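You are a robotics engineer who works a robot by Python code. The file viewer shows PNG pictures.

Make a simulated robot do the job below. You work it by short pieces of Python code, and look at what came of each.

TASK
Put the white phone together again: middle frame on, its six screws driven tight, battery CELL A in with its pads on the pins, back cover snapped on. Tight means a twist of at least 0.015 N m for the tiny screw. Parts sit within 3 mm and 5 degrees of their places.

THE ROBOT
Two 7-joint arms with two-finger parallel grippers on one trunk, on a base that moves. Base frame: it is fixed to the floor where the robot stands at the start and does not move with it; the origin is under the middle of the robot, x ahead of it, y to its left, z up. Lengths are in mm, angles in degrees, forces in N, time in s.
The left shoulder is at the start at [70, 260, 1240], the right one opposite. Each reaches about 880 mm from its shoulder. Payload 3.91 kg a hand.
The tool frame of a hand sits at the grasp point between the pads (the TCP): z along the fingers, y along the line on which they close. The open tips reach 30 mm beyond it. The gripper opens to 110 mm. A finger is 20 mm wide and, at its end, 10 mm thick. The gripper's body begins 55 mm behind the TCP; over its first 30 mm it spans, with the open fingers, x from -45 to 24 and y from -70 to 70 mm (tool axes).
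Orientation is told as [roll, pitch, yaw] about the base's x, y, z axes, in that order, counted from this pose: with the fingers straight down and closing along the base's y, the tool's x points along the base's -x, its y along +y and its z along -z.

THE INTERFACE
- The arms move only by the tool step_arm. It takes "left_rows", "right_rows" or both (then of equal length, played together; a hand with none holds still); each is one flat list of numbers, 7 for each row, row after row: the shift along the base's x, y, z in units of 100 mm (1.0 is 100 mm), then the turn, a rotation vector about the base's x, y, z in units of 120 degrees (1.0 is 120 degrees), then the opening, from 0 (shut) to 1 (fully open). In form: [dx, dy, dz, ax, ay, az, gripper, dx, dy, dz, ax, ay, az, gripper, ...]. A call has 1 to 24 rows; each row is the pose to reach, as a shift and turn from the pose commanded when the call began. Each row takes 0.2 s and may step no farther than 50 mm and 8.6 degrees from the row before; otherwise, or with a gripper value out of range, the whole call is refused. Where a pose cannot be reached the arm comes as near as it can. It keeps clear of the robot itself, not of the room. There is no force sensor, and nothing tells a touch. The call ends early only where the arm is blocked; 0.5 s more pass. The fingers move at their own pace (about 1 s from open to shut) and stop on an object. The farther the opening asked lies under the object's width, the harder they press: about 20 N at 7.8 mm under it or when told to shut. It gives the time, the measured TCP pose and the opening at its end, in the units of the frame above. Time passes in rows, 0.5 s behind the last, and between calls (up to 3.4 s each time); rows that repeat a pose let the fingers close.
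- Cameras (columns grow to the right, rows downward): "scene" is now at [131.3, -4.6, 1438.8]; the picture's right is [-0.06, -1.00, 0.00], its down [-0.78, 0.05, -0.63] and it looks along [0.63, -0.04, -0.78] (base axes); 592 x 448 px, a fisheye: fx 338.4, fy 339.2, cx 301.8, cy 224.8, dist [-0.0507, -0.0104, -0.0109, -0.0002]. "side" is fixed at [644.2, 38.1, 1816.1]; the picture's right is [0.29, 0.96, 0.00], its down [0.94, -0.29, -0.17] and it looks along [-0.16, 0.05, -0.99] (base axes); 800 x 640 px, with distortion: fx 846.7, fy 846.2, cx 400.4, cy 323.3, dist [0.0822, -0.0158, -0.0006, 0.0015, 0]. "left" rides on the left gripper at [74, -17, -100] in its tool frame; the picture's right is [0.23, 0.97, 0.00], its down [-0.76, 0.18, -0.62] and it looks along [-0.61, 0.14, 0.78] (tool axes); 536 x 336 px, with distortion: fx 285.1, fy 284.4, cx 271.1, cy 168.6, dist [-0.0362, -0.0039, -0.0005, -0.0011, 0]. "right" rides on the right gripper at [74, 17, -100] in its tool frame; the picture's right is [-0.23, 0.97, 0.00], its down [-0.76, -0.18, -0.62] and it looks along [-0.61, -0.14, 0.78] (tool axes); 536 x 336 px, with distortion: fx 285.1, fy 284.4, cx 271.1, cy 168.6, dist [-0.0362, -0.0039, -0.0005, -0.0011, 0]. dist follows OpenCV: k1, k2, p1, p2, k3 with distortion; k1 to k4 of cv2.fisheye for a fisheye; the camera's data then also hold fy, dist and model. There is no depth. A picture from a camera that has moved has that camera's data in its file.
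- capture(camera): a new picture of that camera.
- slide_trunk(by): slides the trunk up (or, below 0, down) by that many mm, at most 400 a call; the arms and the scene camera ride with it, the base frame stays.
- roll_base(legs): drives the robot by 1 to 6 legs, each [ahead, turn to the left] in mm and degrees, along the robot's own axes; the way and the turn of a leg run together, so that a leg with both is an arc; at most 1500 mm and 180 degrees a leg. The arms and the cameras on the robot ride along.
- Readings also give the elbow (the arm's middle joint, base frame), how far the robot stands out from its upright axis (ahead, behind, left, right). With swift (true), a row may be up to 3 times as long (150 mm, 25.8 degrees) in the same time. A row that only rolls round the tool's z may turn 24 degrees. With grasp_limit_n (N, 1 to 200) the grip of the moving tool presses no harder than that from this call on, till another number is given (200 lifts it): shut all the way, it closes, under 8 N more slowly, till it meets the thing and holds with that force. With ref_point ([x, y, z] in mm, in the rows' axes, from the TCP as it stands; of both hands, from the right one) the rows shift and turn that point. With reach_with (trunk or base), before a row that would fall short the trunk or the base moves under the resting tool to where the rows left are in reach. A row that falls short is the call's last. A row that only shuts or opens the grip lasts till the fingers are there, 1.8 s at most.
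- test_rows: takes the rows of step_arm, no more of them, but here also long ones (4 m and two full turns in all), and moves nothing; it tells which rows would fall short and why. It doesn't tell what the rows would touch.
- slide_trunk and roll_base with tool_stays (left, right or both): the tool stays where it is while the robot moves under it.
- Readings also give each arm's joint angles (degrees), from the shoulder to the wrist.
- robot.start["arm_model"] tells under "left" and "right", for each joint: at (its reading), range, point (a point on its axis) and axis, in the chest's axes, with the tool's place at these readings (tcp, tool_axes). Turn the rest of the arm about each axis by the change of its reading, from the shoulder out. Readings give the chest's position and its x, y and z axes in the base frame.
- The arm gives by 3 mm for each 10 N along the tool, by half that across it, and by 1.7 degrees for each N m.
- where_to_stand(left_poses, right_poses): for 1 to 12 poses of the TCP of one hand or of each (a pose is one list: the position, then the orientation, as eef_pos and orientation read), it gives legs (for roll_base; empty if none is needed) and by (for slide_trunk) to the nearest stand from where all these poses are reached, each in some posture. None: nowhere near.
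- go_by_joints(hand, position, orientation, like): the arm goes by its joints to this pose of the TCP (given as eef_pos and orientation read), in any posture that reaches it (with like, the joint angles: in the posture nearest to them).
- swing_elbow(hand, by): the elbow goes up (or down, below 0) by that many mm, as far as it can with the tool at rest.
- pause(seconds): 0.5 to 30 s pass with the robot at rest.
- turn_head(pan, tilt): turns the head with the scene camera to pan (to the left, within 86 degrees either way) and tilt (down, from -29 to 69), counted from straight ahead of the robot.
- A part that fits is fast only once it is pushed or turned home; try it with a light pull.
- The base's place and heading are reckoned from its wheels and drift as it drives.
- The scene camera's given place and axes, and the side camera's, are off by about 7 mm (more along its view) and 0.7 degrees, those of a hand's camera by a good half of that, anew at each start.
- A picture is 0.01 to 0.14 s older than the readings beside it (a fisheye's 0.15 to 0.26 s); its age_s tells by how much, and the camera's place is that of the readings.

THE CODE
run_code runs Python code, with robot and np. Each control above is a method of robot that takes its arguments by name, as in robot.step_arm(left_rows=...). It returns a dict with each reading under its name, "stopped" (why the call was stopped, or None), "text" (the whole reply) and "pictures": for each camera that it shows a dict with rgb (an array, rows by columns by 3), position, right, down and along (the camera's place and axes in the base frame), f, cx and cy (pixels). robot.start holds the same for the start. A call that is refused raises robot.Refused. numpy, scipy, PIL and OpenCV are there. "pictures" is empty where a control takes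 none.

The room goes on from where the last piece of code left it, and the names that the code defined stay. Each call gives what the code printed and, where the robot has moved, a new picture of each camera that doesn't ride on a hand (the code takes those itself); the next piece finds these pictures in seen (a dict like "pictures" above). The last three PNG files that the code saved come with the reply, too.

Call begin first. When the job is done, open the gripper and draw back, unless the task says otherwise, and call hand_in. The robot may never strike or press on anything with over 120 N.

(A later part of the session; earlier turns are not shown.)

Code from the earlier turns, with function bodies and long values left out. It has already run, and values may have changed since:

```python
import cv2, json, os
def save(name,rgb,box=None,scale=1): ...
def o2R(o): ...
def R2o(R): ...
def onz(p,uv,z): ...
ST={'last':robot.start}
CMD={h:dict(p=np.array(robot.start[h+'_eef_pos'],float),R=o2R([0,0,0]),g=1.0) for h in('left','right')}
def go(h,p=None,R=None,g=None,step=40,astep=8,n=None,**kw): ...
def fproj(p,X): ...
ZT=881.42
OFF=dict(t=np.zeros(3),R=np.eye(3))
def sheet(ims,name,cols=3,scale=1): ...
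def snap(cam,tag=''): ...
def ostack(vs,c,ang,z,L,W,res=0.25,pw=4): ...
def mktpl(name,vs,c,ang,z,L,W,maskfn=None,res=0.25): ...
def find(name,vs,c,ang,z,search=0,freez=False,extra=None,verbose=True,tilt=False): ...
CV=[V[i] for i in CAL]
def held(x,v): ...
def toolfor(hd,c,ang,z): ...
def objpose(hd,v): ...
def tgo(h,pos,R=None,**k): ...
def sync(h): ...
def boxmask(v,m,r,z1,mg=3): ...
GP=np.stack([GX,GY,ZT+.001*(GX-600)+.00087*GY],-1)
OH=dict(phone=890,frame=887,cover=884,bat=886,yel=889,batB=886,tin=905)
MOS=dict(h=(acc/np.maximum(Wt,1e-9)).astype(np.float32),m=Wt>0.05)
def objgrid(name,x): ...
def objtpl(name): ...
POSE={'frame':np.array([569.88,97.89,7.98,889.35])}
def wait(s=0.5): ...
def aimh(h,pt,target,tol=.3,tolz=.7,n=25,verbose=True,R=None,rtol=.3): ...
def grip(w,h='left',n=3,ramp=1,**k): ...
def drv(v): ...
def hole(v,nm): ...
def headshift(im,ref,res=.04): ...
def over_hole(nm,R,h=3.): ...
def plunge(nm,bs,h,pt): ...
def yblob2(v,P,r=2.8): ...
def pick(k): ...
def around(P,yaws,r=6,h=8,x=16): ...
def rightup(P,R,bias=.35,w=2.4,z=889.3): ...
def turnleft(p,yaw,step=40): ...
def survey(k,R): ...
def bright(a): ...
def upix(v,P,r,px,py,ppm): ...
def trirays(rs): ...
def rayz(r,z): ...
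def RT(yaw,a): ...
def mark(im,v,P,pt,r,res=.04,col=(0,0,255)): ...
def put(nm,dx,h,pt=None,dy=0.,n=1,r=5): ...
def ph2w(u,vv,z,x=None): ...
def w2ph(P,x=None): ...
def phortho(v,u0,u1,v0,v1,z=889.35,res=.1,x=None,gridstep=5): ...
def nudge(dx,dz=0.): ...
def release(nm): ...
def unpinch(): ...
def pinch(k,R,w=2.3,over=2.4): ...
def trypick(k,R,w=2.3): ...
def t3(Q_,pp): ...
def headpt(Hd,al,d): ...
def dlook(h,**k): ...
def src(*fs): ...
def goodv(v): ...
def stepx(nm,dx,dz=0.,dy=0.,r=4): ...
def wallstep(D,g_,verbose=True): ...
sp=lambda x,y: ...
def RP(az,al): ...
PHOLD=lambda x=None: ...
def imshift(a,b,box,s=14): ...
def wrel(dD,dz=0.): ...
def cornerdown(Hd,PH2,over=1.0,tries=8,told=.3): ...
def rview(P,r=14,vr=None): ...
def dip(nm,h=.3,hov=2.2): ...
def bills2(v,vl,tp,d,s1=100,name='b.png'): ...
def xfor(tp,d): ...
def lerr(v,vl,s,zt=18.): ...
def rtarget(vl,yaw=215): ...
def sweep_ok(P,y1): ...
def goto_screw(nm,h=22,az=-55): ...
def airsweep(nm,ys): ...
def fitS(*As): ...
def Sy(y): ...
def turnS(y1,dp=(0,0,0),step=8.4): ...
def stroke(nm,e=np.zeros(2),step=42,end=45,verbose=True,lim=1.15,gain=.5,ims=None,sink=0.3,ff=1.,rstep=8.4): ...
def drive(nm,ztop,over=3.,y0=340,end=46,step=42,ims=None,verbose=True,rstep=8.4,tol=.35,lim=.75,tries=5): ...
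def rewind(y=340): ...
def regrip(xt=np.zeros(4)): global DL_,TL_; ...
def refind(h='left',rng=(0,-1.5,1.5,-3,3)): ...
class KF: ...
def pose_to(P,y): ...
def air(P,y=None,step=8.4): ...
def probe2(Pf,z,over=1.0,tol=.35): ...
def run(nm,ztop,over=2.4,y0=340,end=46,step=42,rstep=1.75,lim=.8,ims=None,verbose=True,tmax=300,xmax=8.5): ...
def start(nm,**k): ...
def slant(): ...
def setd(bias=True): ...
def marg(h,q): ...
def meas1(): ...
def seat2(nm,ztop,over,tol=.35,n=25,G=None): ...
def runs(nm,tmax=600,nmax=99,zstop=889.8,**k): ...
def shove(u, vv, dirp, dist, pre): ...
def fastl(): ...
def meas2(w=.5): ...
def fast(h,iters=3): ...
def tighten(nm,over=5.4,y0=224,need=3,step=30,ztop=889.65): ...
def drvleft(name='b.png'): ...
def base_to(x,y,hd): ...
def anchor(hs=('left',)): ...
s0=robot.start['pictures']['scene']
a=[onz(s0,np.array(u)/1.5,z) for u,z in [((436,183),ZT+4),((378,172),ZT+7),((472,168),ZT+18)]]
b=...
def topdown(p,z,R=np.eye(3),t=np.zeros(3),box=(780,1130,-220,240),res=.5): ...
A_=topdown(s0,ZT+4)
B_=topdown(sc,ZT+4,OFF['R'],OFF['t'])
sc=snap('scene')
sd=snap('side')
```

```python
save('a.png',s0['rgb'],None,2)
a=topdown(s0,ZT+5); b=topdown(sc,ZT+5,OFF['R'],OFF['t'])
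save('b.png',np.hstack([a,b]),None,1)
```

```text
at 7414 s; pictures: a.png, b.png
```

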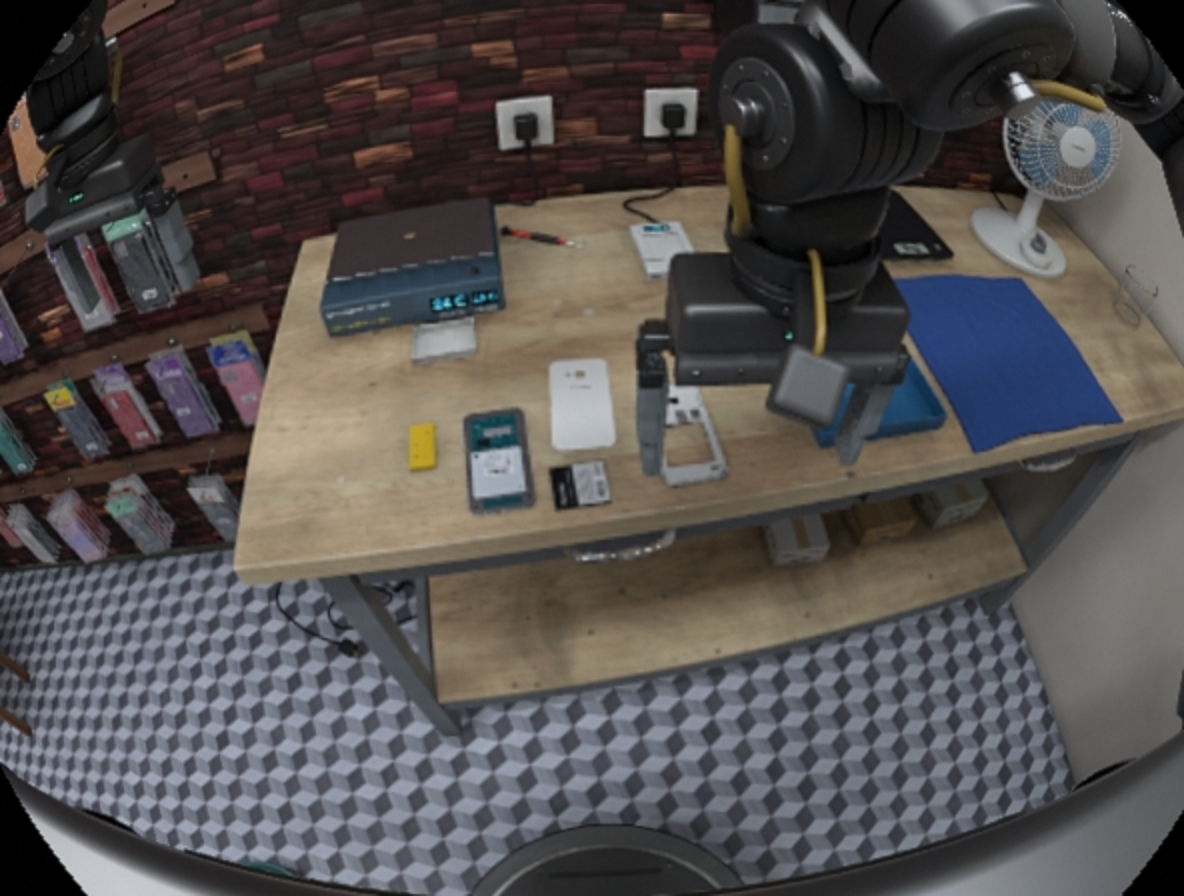

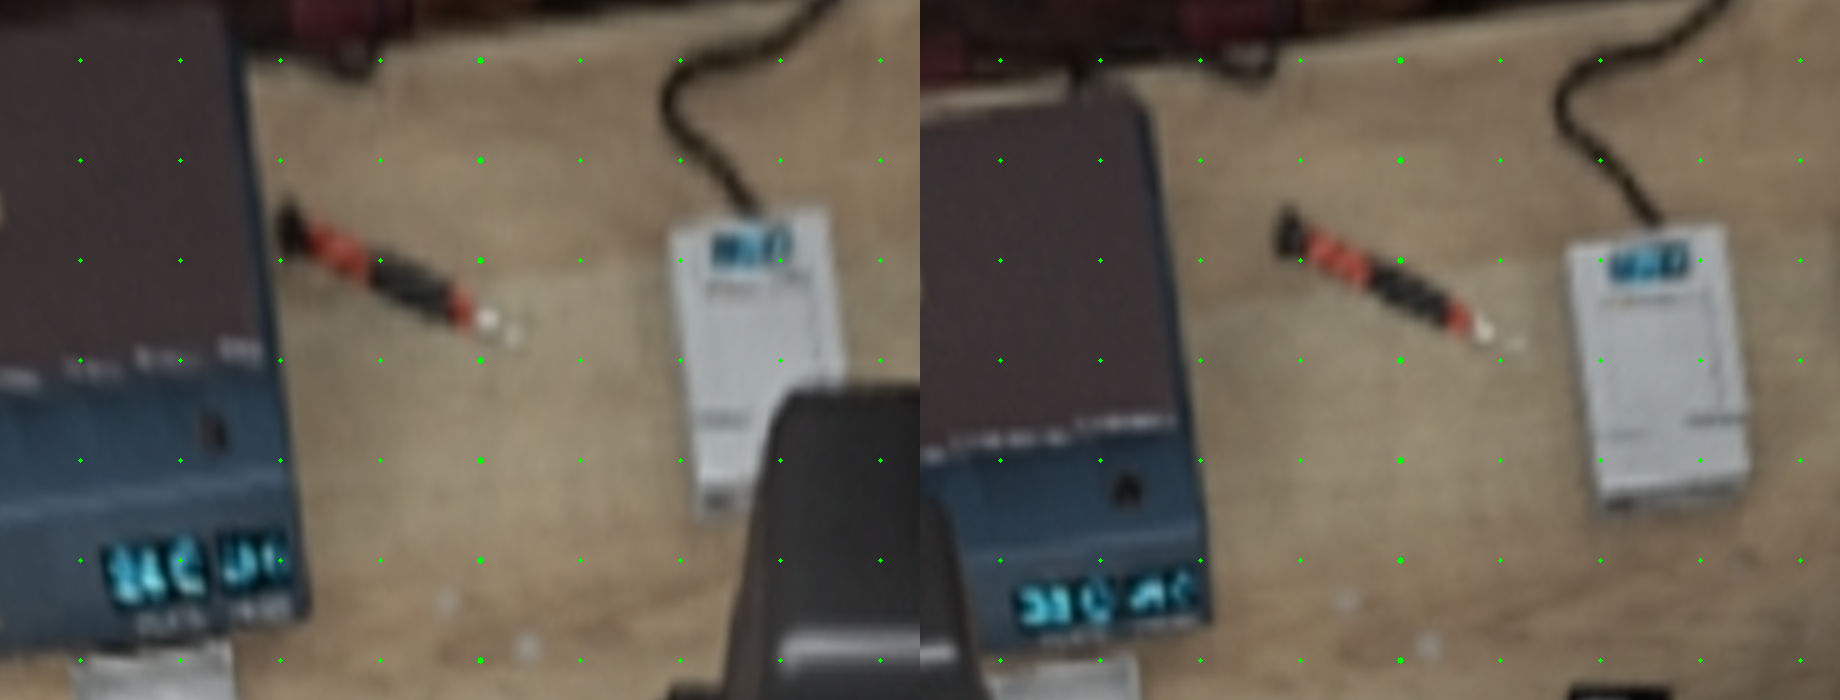

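```python
for v in CV: print(v['id'],v['cam'],v['p'].round(0),R2o(v['R']).round(0), np.round(np.linalg.norm(v['position']-[533,10,885]),0), fproj(v,np.array([533,10,885.8])).round(0))
im=ostack(CV,(533,10),8,885.8,70,76,res=0.08); save('a.png',im)
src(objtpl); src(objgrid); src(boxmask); print(OH, list(MOS), GP if len(str(GP))<300 else type(GP))
```

```text
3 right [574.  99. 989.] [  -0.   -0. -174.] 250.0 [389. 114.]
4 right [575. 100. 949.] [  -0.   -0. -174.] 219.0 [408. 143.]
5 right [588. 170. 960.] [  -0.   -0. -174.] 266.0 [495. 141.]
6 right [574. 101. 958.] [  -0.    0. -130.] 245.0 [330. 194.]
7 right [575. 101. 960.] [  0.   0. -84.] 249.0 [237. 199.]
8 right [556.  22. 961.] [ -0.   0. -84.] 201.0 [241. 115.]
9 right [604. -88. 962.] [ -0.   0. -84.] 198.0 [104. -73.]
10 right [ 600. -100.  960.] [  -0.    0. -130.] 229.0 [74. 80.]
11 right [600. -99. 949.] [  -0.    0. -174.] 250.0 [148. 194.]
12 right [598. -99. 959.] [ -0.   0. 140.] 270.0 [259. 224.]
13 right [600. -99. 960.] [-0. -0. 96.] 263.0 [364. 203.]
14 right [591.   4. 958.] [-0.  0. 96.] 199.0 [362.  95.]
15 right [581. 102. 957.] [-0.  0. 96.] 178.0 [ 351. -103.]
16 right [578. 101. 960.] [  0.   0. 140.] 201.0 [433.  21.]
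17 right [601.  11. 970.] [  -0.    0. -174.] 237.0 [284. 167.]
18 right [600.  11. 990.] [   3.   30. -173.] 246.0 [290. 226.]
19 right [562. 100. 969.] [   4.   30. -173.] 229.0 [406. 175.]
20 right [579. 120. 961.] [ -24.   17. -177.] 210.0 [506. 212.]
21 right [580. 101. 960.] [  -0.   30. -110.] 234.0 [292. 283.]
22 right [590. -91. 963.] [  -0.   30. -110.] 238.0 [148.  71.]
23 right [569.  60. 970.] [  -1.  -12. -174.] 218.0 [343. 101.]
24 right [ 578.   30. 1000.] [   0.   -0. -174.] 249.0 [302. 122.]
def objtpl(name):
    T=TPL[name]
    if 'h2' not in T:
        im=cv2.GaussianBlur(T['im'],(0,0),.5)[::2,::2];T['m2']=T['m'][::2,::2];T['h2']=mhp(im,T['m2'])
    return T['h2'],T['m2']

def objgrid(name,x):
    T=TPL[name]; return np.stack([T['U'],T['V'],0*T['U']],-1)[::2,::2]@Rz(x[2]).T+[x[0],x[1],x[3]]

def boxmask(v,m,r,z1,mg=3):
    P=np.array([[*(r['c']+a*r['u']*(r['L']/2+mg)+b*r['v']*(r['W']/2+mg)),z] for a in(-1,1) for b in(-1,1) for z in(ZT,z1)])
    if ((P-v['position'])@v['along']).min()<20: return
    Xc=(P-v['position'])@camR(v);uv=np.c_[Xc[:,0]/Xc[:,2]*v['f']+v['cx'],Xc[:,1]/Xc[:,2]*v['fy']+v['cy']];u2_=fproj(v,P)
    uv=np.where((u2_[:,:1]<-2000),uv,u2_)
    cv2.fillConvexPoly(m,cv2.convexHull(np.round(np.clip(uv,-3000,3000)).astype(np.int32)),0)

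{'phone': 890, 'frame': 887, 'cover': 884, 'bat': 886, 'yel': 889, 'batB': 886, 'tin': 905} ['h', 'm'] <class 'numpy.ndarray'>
at 7414 s; pictures: a.png
```

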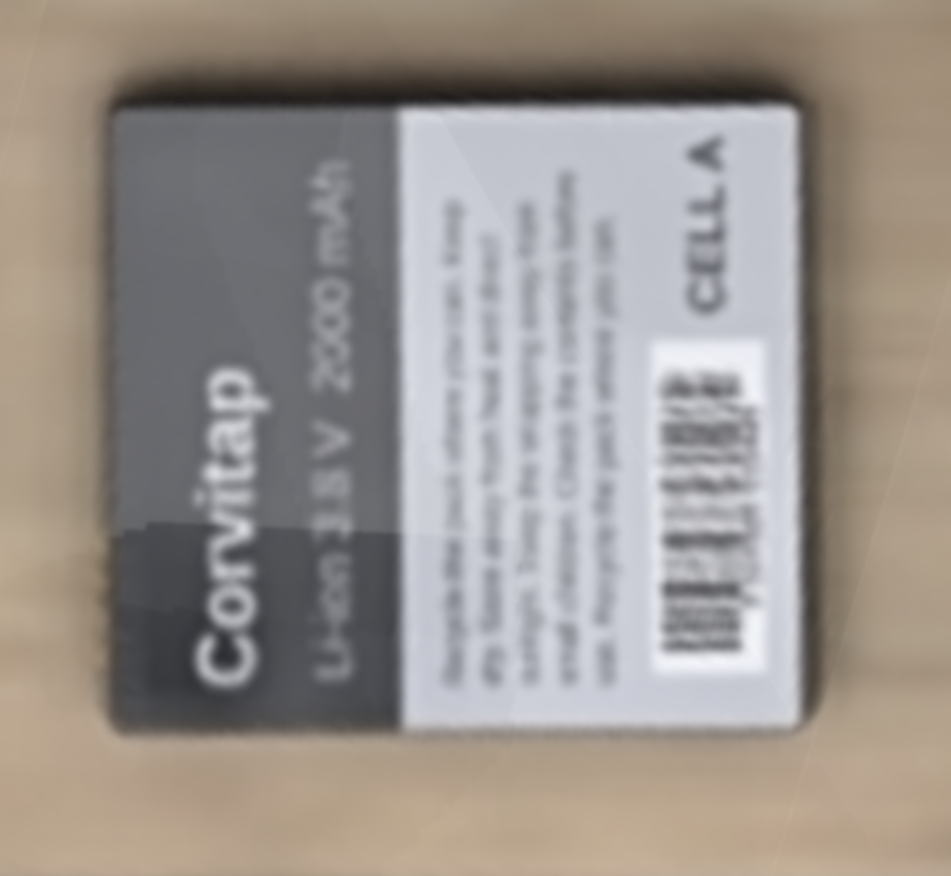

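```python
sync('left');sync('right')
print(tgo('right',(490,-230,1092)))
print(tgo('left',(545,100,1020),[0,0,235],g=70/110))
print(tgo('left',(533,10,960),[0,0,278]))
wait(1)
v1=dlook('left'); print(v1['p'],R2o(v1['R']),v1['cnt'],ST['last']['left_joint angles'])
save('a.png',v1['rgb'],None,2)
```

```text
True
True
True
[532.65   7.9  959.79] [ -0.03   0.27 -82.24] [137, 13] [82.9, -10.8, -108.9, 86.9, -72.3, -5.9, 102.9]
at 7419 s; pictures: scene, side, a.png
```

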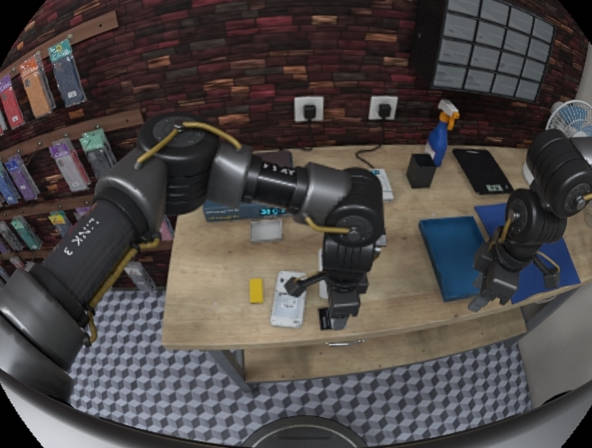

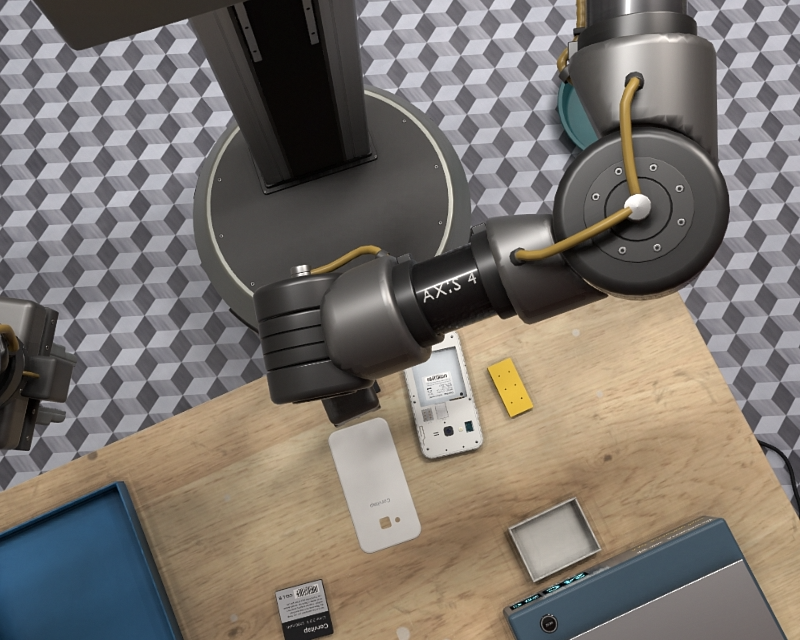

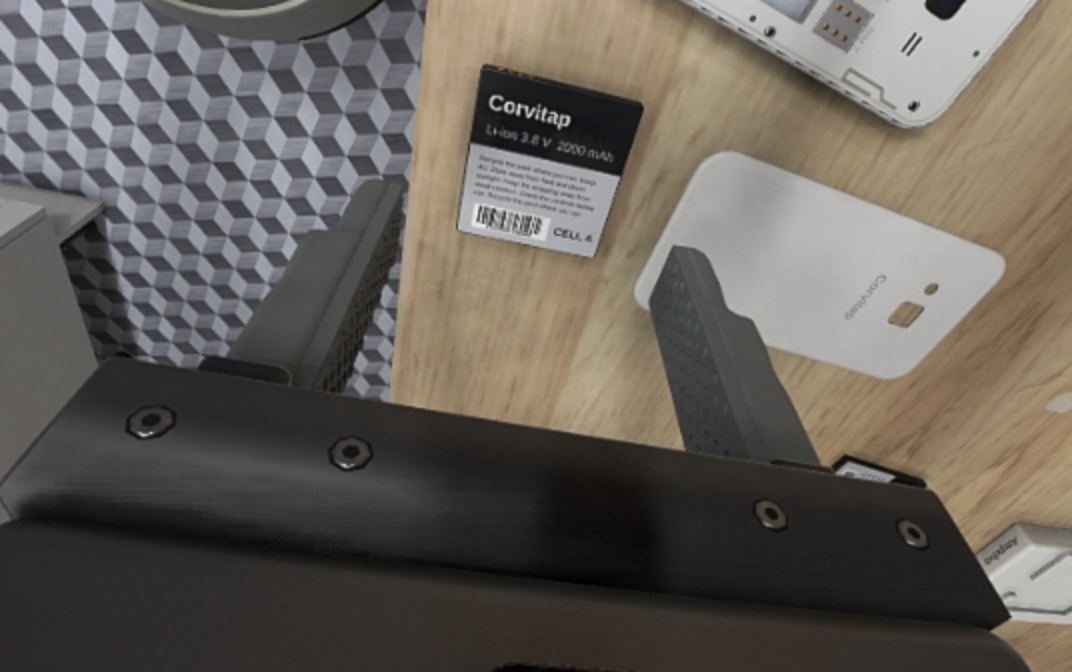

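```python
BV=[v1]
for p,yaw in [((533,30,930),278),((533,10,928),278),((533,-10,928),278),((540,0,928),245),((540,10,930),215)]:
    tgo('left',p,[0,0,yaw],g=80/110); wait(.8); v=dlook('left'); print(v['p'],R2o(v['R']),v['cnt']); BV.append(v)
im=ostack(BV,(533,10),98,885.8,70,66,res=0.08); save('a.png',im)
save('b.png',BV[1]['rgb'],None,2)
```

```text
[531.99  27.03 930.15] [ -0.03   0.29 -81.74] [87, 25]
[532.48   8.17 928.93] [ -0.03   0.28 -81.73] [89, 14]
[532.16 -10.87 928.28] [ -0.05   0.27 -81.73] [95, 5]
[539.53  -0.83 928.82] [  -0.05   -0.12 -114.86] [86, 0]
[539.75   9.44 929.68] [   0.04   -0.13 -145.04] [74, 6]
at 7429 s; pictures: scene, side, a.png, b.png
```

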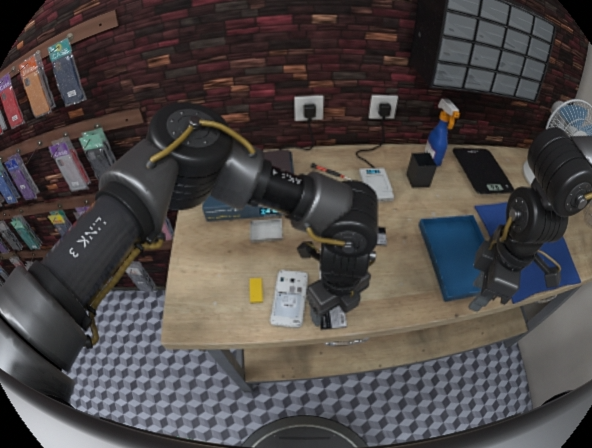

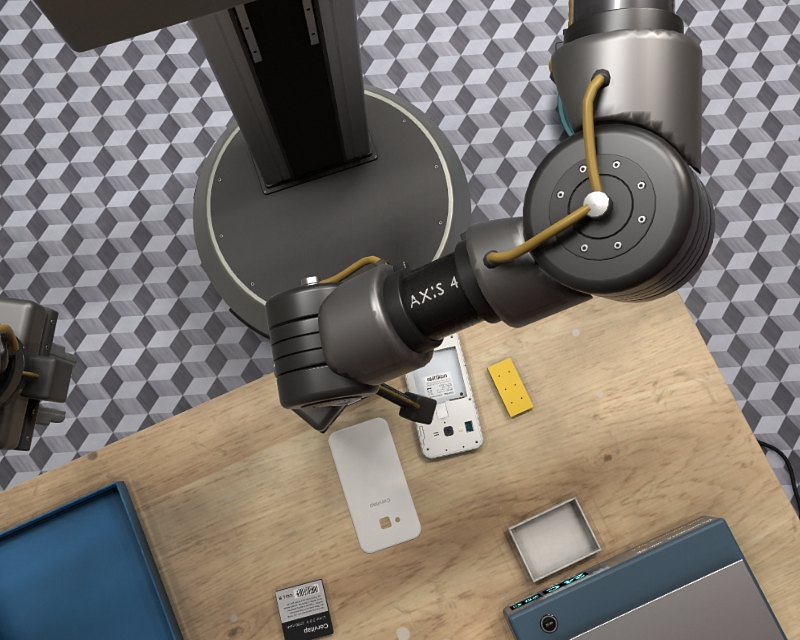

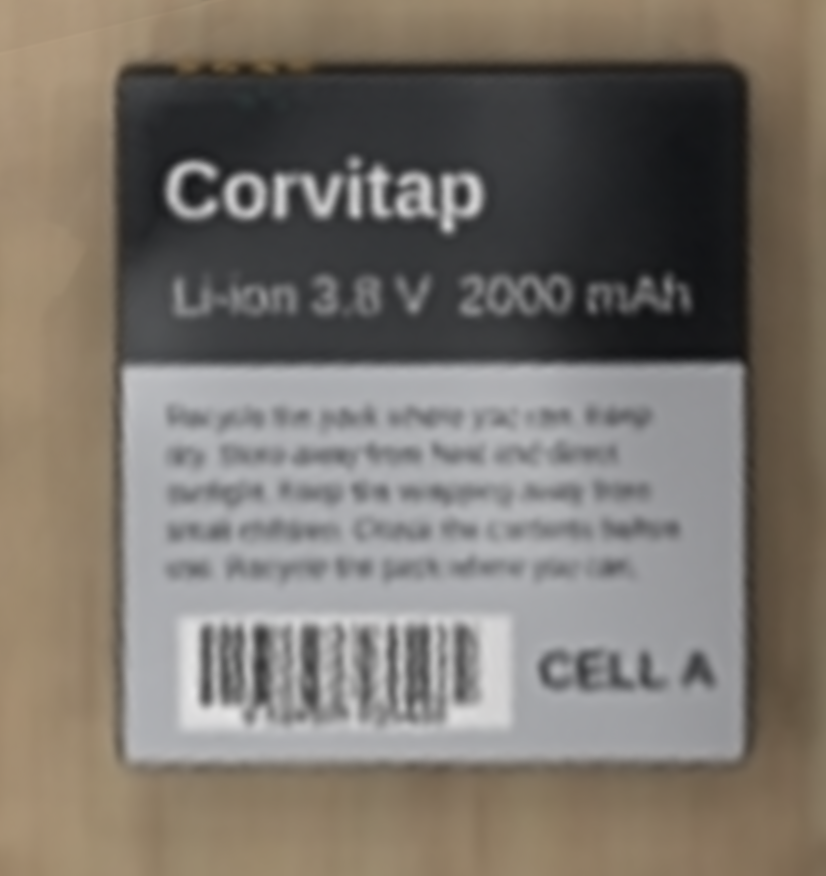

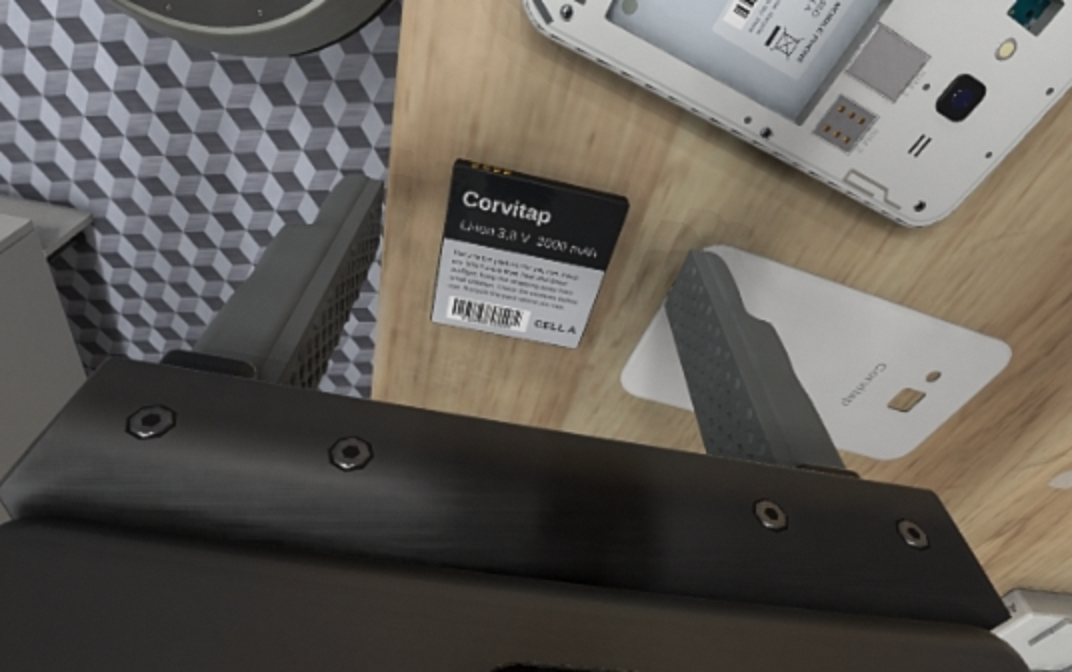

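```python
mktpl('bat',BV,(534.45,11.74),98.2,885.8,58,54,lambda U,Vv:(np.abs(U)<25.5)&(np.abs(Vv)<23.5))
xb=find('bat',BV,(534.45,11.74),98.2,885.8,freez=True)
for v in BV: find('bat',[v],xb[:2],xb[2],xb[3])
find('bat',CV[5:6]+CV[11:12]+CV[1:2]+CV[7:8],xb[:2],xb[2],xb[3],freez=True)
PV=[]
tgo('left',(545,40,945),[0,0,200])
for (u,vv),yaw in [((-18,1),176.5),((-18,1),225),((-10,10),270),((10,10),298)]:
    tgo('left',ph2w(u,vv,932),[0,0,yaw],g=90/110); wait(.8); v=dlook('left'); print(v['p'],R2o(v['R']),v['cnt'],v['obj']); PV.append(v)
sheet([phortho(v,-60,25,-36,38,res=.1) for v in PV],'a.png',2)
```

```text
bat x,y,ang,z,tilt [534.45  11.78  98.2  885.9    0.     0.  ] ncc [0.95 0.95 0.95 0.96 0.92 0.83]
bat x,y,ang,z,tilt [534.46  11.78  98.21 885.9    0.     0.  ] ncc [0.95]
bat x,y,ang,z,tilt [534.46  11.78  98.2  885.9    0.     0.  ] ncc [0.95]
bat x,y,ang,z,tilt [534.46  11.79  98.22 885.9    0.     0.  ] ncc [0.95]
bat x,y,ang,z,tilt [534.44  11.77  98.21 885.9    0.     0.  ] ncc [0.96]
bat x,y,ang,z,tilt [534.44  11.78  98.18 885.9    0.     0.  ] ncc [0.92]
bat x,y,ang,z,tilt [534.42  11.81  98.2  885.9    0.     0.  ] ncc [0.83]
bat x,y,ang,z,tilt [534.35  11.83  98.18 885.8    0.     0.  ] ncc [0.9  0.79 0.88 0.93]
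[556.87 107.51 932.  ] [ -0.05   0.02 176.59] [115, 31] {'frame': array([575.76, 105.31,  -3.51, 889.35])}
[556.54 106.01 932.34] [   0.01   -0.13 -135.06] [94, 41] {'frame': array([575.73, 105.22,  -3.51, 889.35])}
[564.64 114.98 931.78] [ -0.09  -0.25 -90.11] [118, 35] {'frame': array([575.76, 105.13,  -3.47, 889.35])}
[585.4  113.61 932.26] [ -0.08   0.1  -62.03] [100, 38] {'frame': array([575.82, 105.12,  -3.51, 889.35])}
at 7439 s; pictures: scene, side, a.png
```

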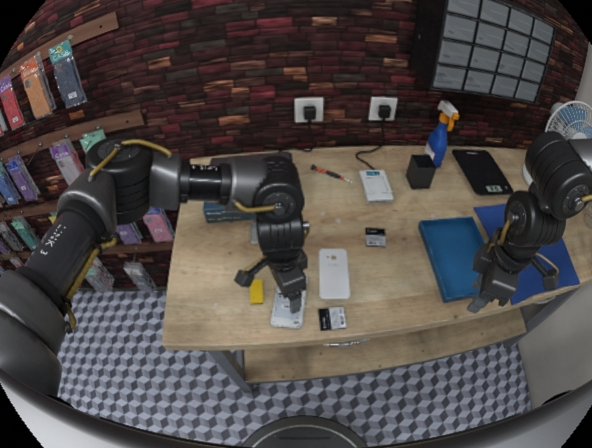

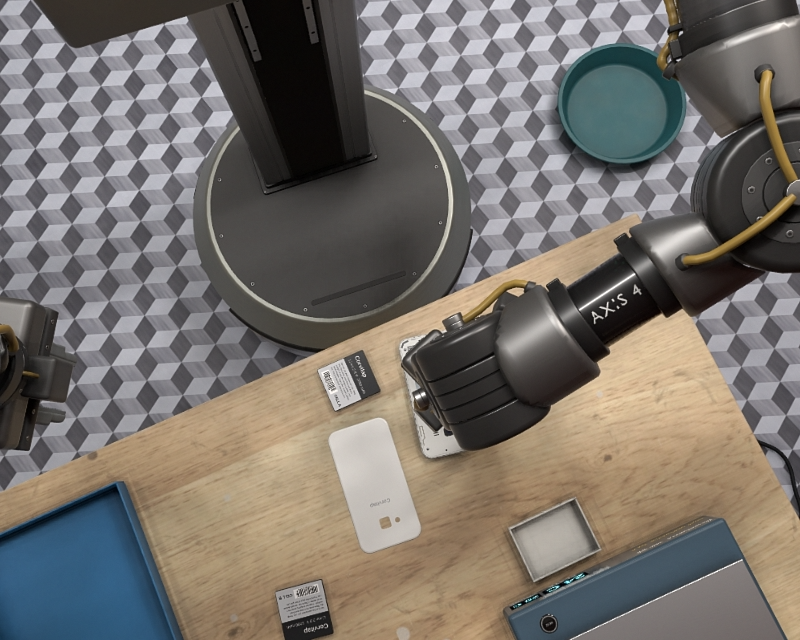

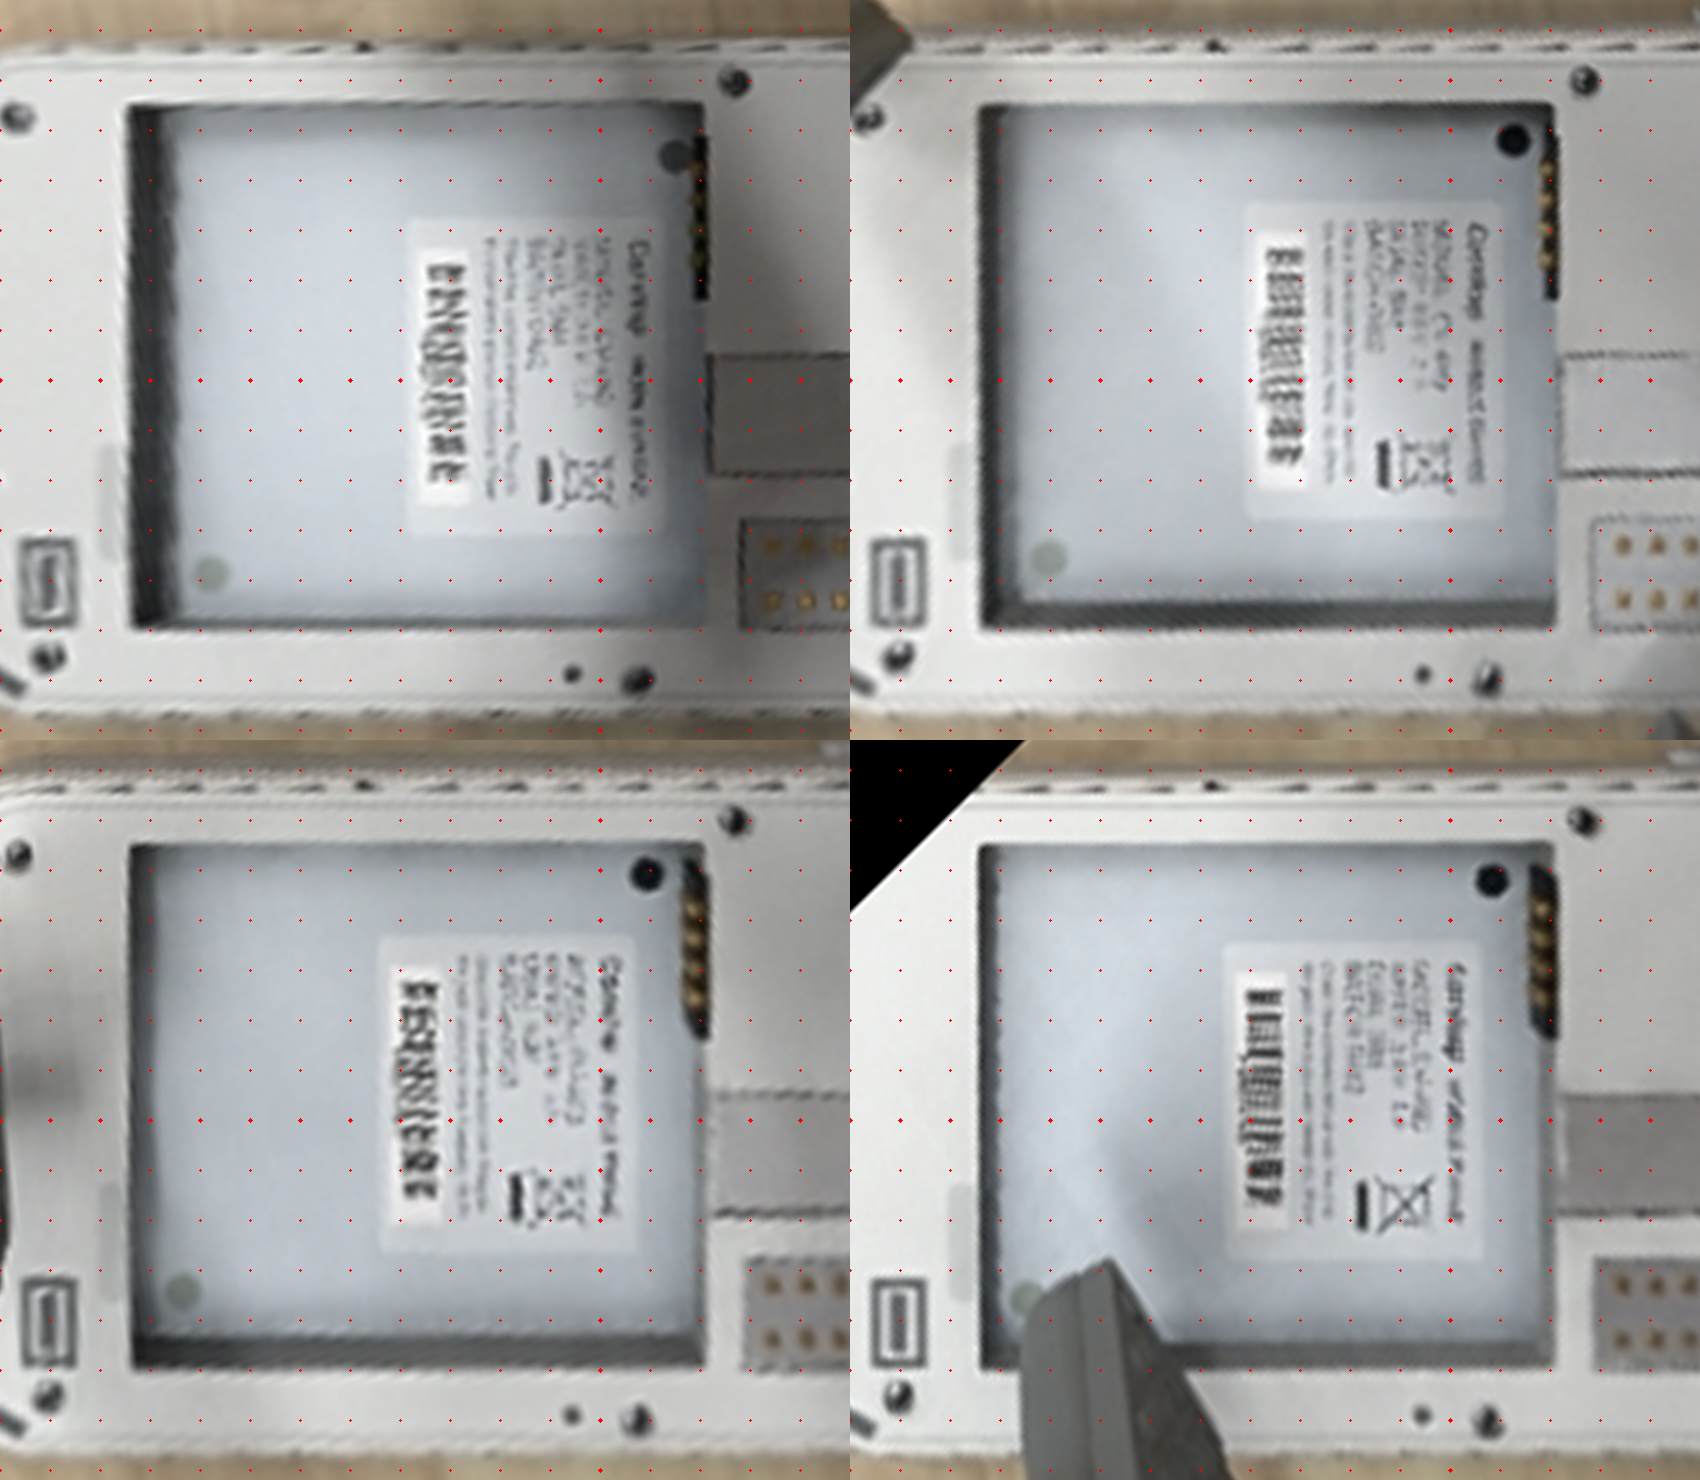

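```python
POSE['frame']=np.mean([v['obj']['frame'] for v in PV],0); print(POSE['frame'])
Rb=o2R([0,0,278.2])
tgo('left',(560,70,945),Rb); tgo('left',(534.45,11.78,930),Rb,g=60/110)
v,t=aimh('left',[0,0,0],[534.45,11.78,920],R=Rb,tol=.4,tolz=.6,n=8)
print(ST['last']['left_width']); save('a.png',v['rgb'],None,2)
```

```text
[575.77 105.2   -3.5  889.35]
aim left 8 [534.61  12.88 921.04] err [-0.16 -1.1  -1.04] [-0.02 -0.05  0.07]
60.0
at 7452 s; pictures: scene, side, a.png
```

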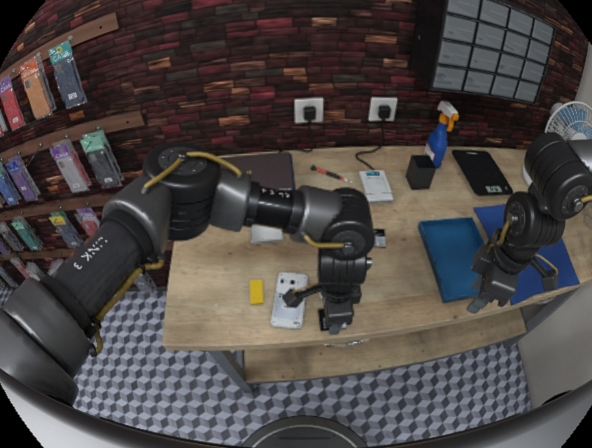

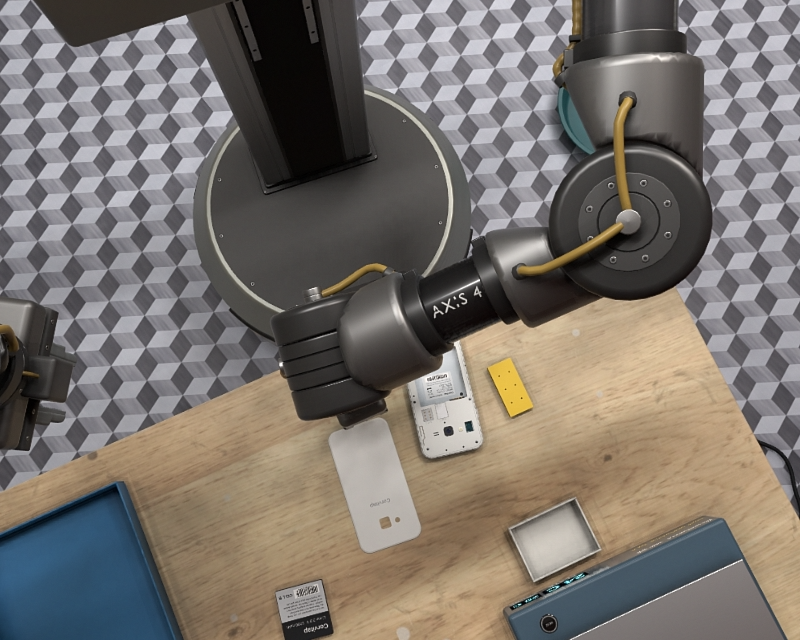

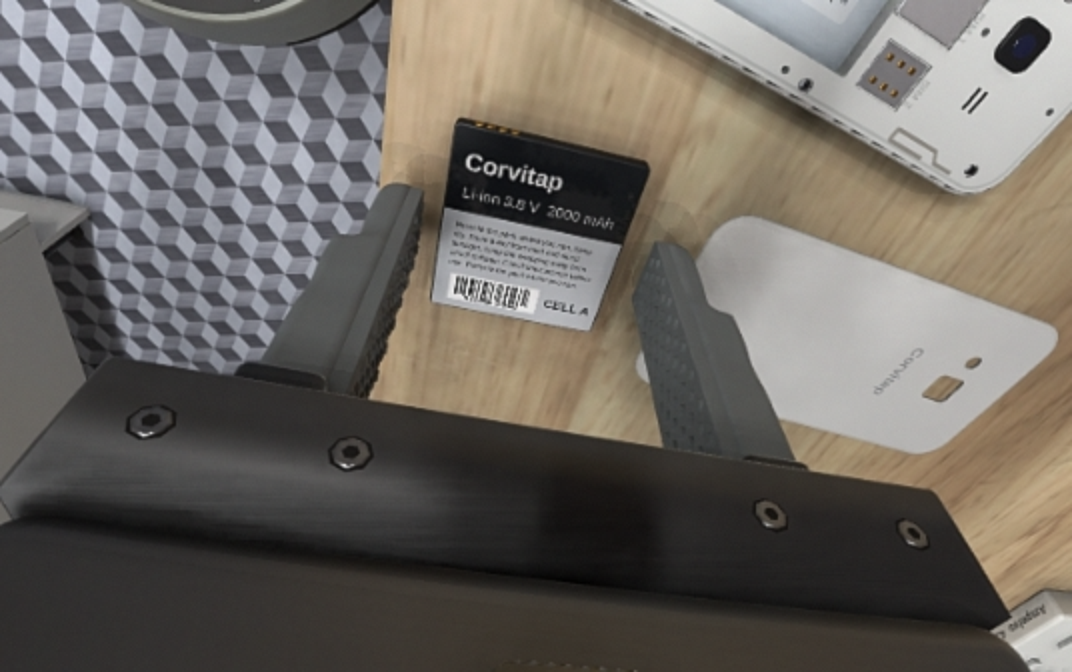

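```python
v,t=aimh('left',[0,0,0],[534.45,11.78,912.7],R=Rb,tol=1.0,tolz=.25,n=14)
print(v['cnt'],R2o(v['R'])); save('a.png',v['rgb'],(150,30,400,200),4)
```

```text
aim left 1 [533.52  11.92 912.92] err [ 0.93 -0.14 -0.22] [-0.04 -0.06  0.06]
[59, 13] [ -0.06   0.05 -81.86]
at 7453 s; pictures: scene, side, a.png
```

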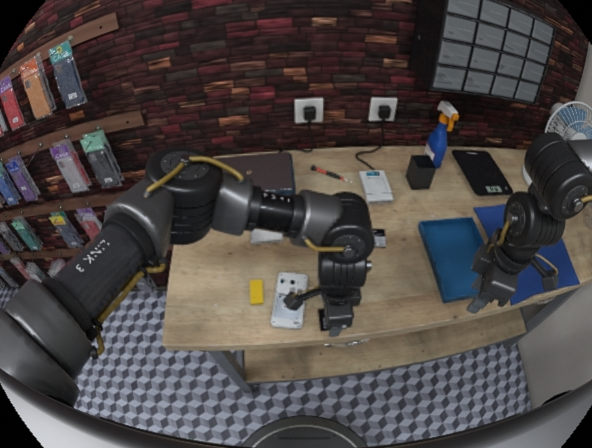

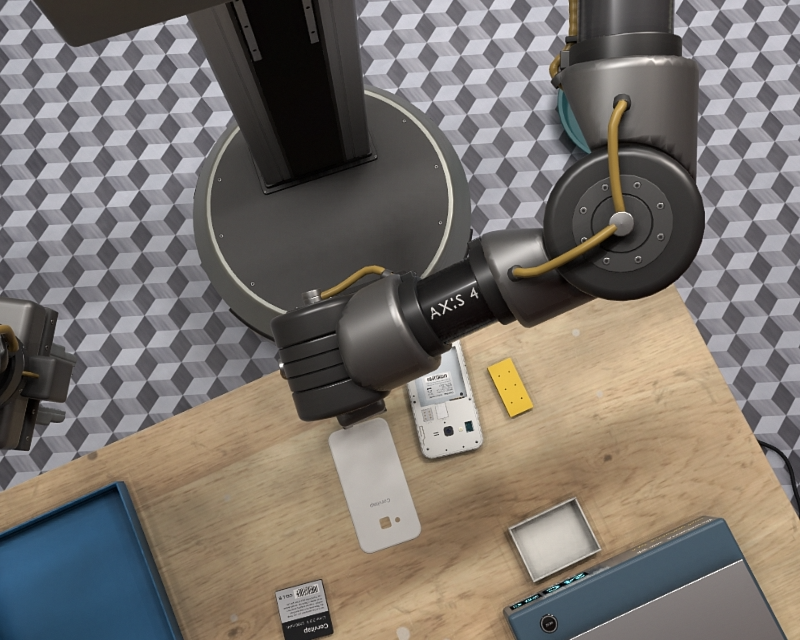

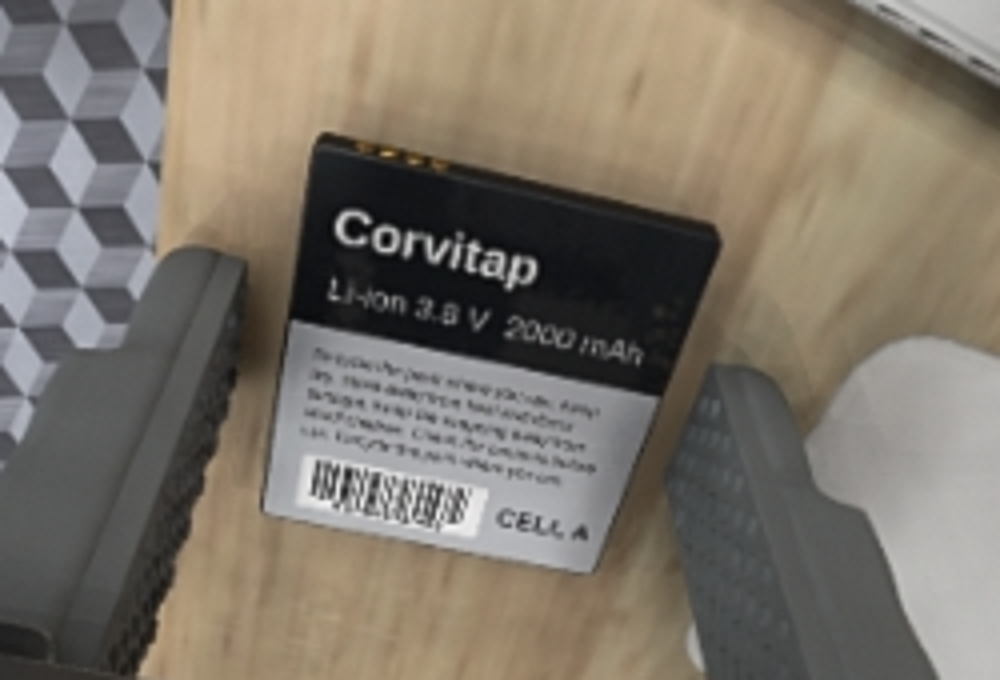

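```python
print(grip(54,'left',n=2,grasp_limit_n=8))
print(grip(0,'left',n=8,grasp_limit_n=8))
wait(.5); v=dlook('left'); x=find('bat',[v],xb[:2],xb[2],xb[3],freez=True,tilt=True); print(v['p']); hb0=held(find('bat',[v],x[:2],x[2],885.9),v); print(hb0[0])
go('left',CMD['left']['p']+[0,0,8],step=2); wait(.8)
v=dlook('left'); c,e=objpose(hb0,v); print(c,e); x=find('bat',[v],c[:2],e[2],c[2],freez=True,tilt=True); print(ST['last']['left_width'])
save('a.png',v['rgb'],(150,30,400,200),4)
```

```text
54.1
50.4
bat x,y,ang,z,tilt [534.77  11.34  98.19 885.63  -0.08   0.01] ncc [0.94]
[534.44  11.24 912.41]
bat x,y,ang,z,tilt [534.73  11.47  98.18 885.9    0.     0.  ] ncc [0.94]
[ 0.15  0.35 26.51]
[535.32  11.96 894.51] [ 0.01 -0.   98.15]
bat x,y,ang,z,tilt [535.36  11.82  98.15 894.24  -0.03   0.02] ncc [0.94]
50.4
at 7459 s; pictures: scene, side, a.png
```

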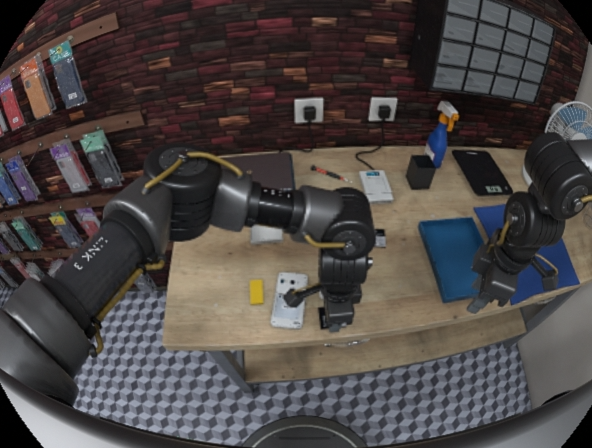

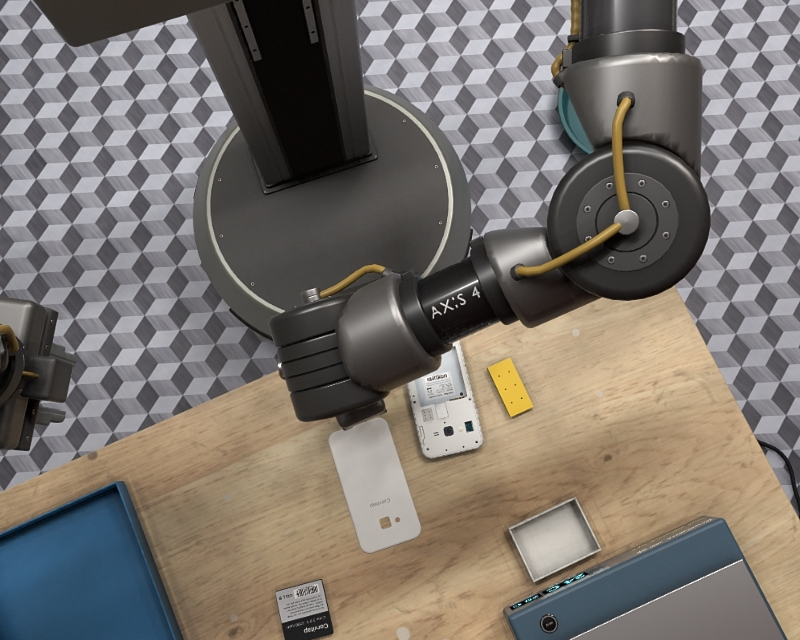

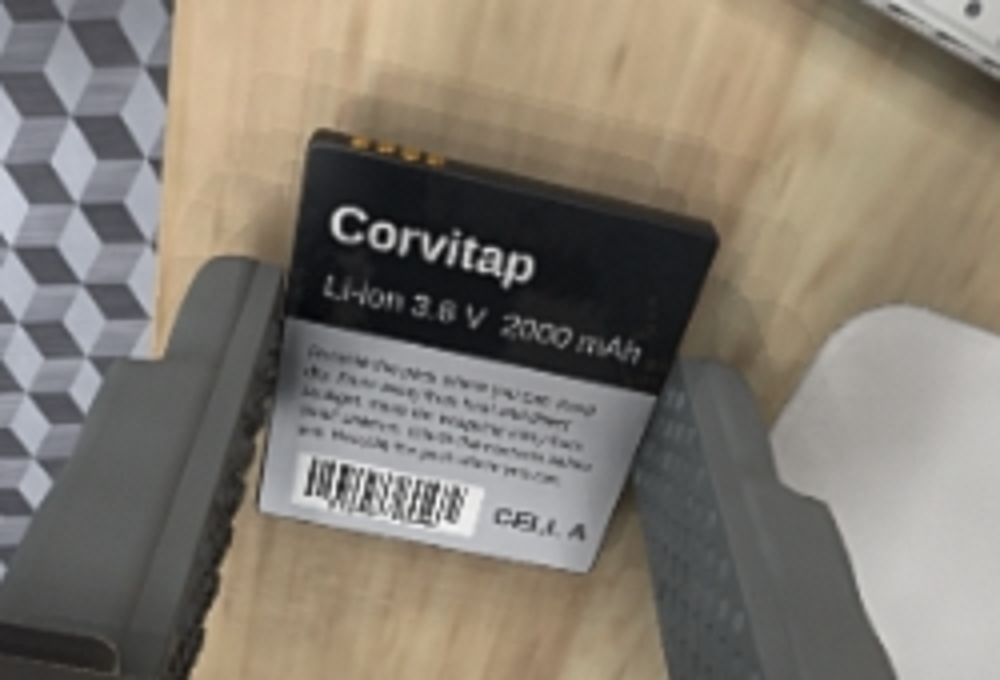

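```python
hb=held(x,v); print(hb[0])
BU,BVv=-18.8,1.4
def battarget(ztop,x=None):
    x=POSE['frame'] if x is None else x; return toolfor(hb,ph2w(BU,BVv,0,x)[:2],x[2],ztop)
go('left',CMD['left']['p']+[0,0,15],step=8)
p,R=battarget(909); print(p,R2o(R))
print(tgo('left',p,R,step=12,astep=6)); 
p,R=battarget(902); go('left',p,R,step=5); wait(1)
v=dlook('left'); print(v['p'],v['cnt'],v['obj']); c,e=objpose(hb,v); print(c,e); x=find('bat',[v],c[:2],e[2],c[2],freez=True,tilt=True); print(w2ph(c,v['obj']['frame']))
save('a.png',v['rgb'],(130,0,430,220),4)
```

```text
[ 0.01  0.37 26.77]
[557.05 108.07 935.78] [ -0.08   0.1  176.52]
True
[554.62 108.35 929.88] [123, 15] {'frame': array([575.66, 105.19,  -3.4 , 889.35])}
[554.67 108.03 903.1 ] [ 0.04 -0.04 -3.31]
bat x,y,ang,z,tilt [554.59 108.02  -3.34 902.98   0.02   0.08] ncc [0.83]
[-21.12   1.59 903.1 ]
at 7466 s; pictures: scene, side, a.png
```

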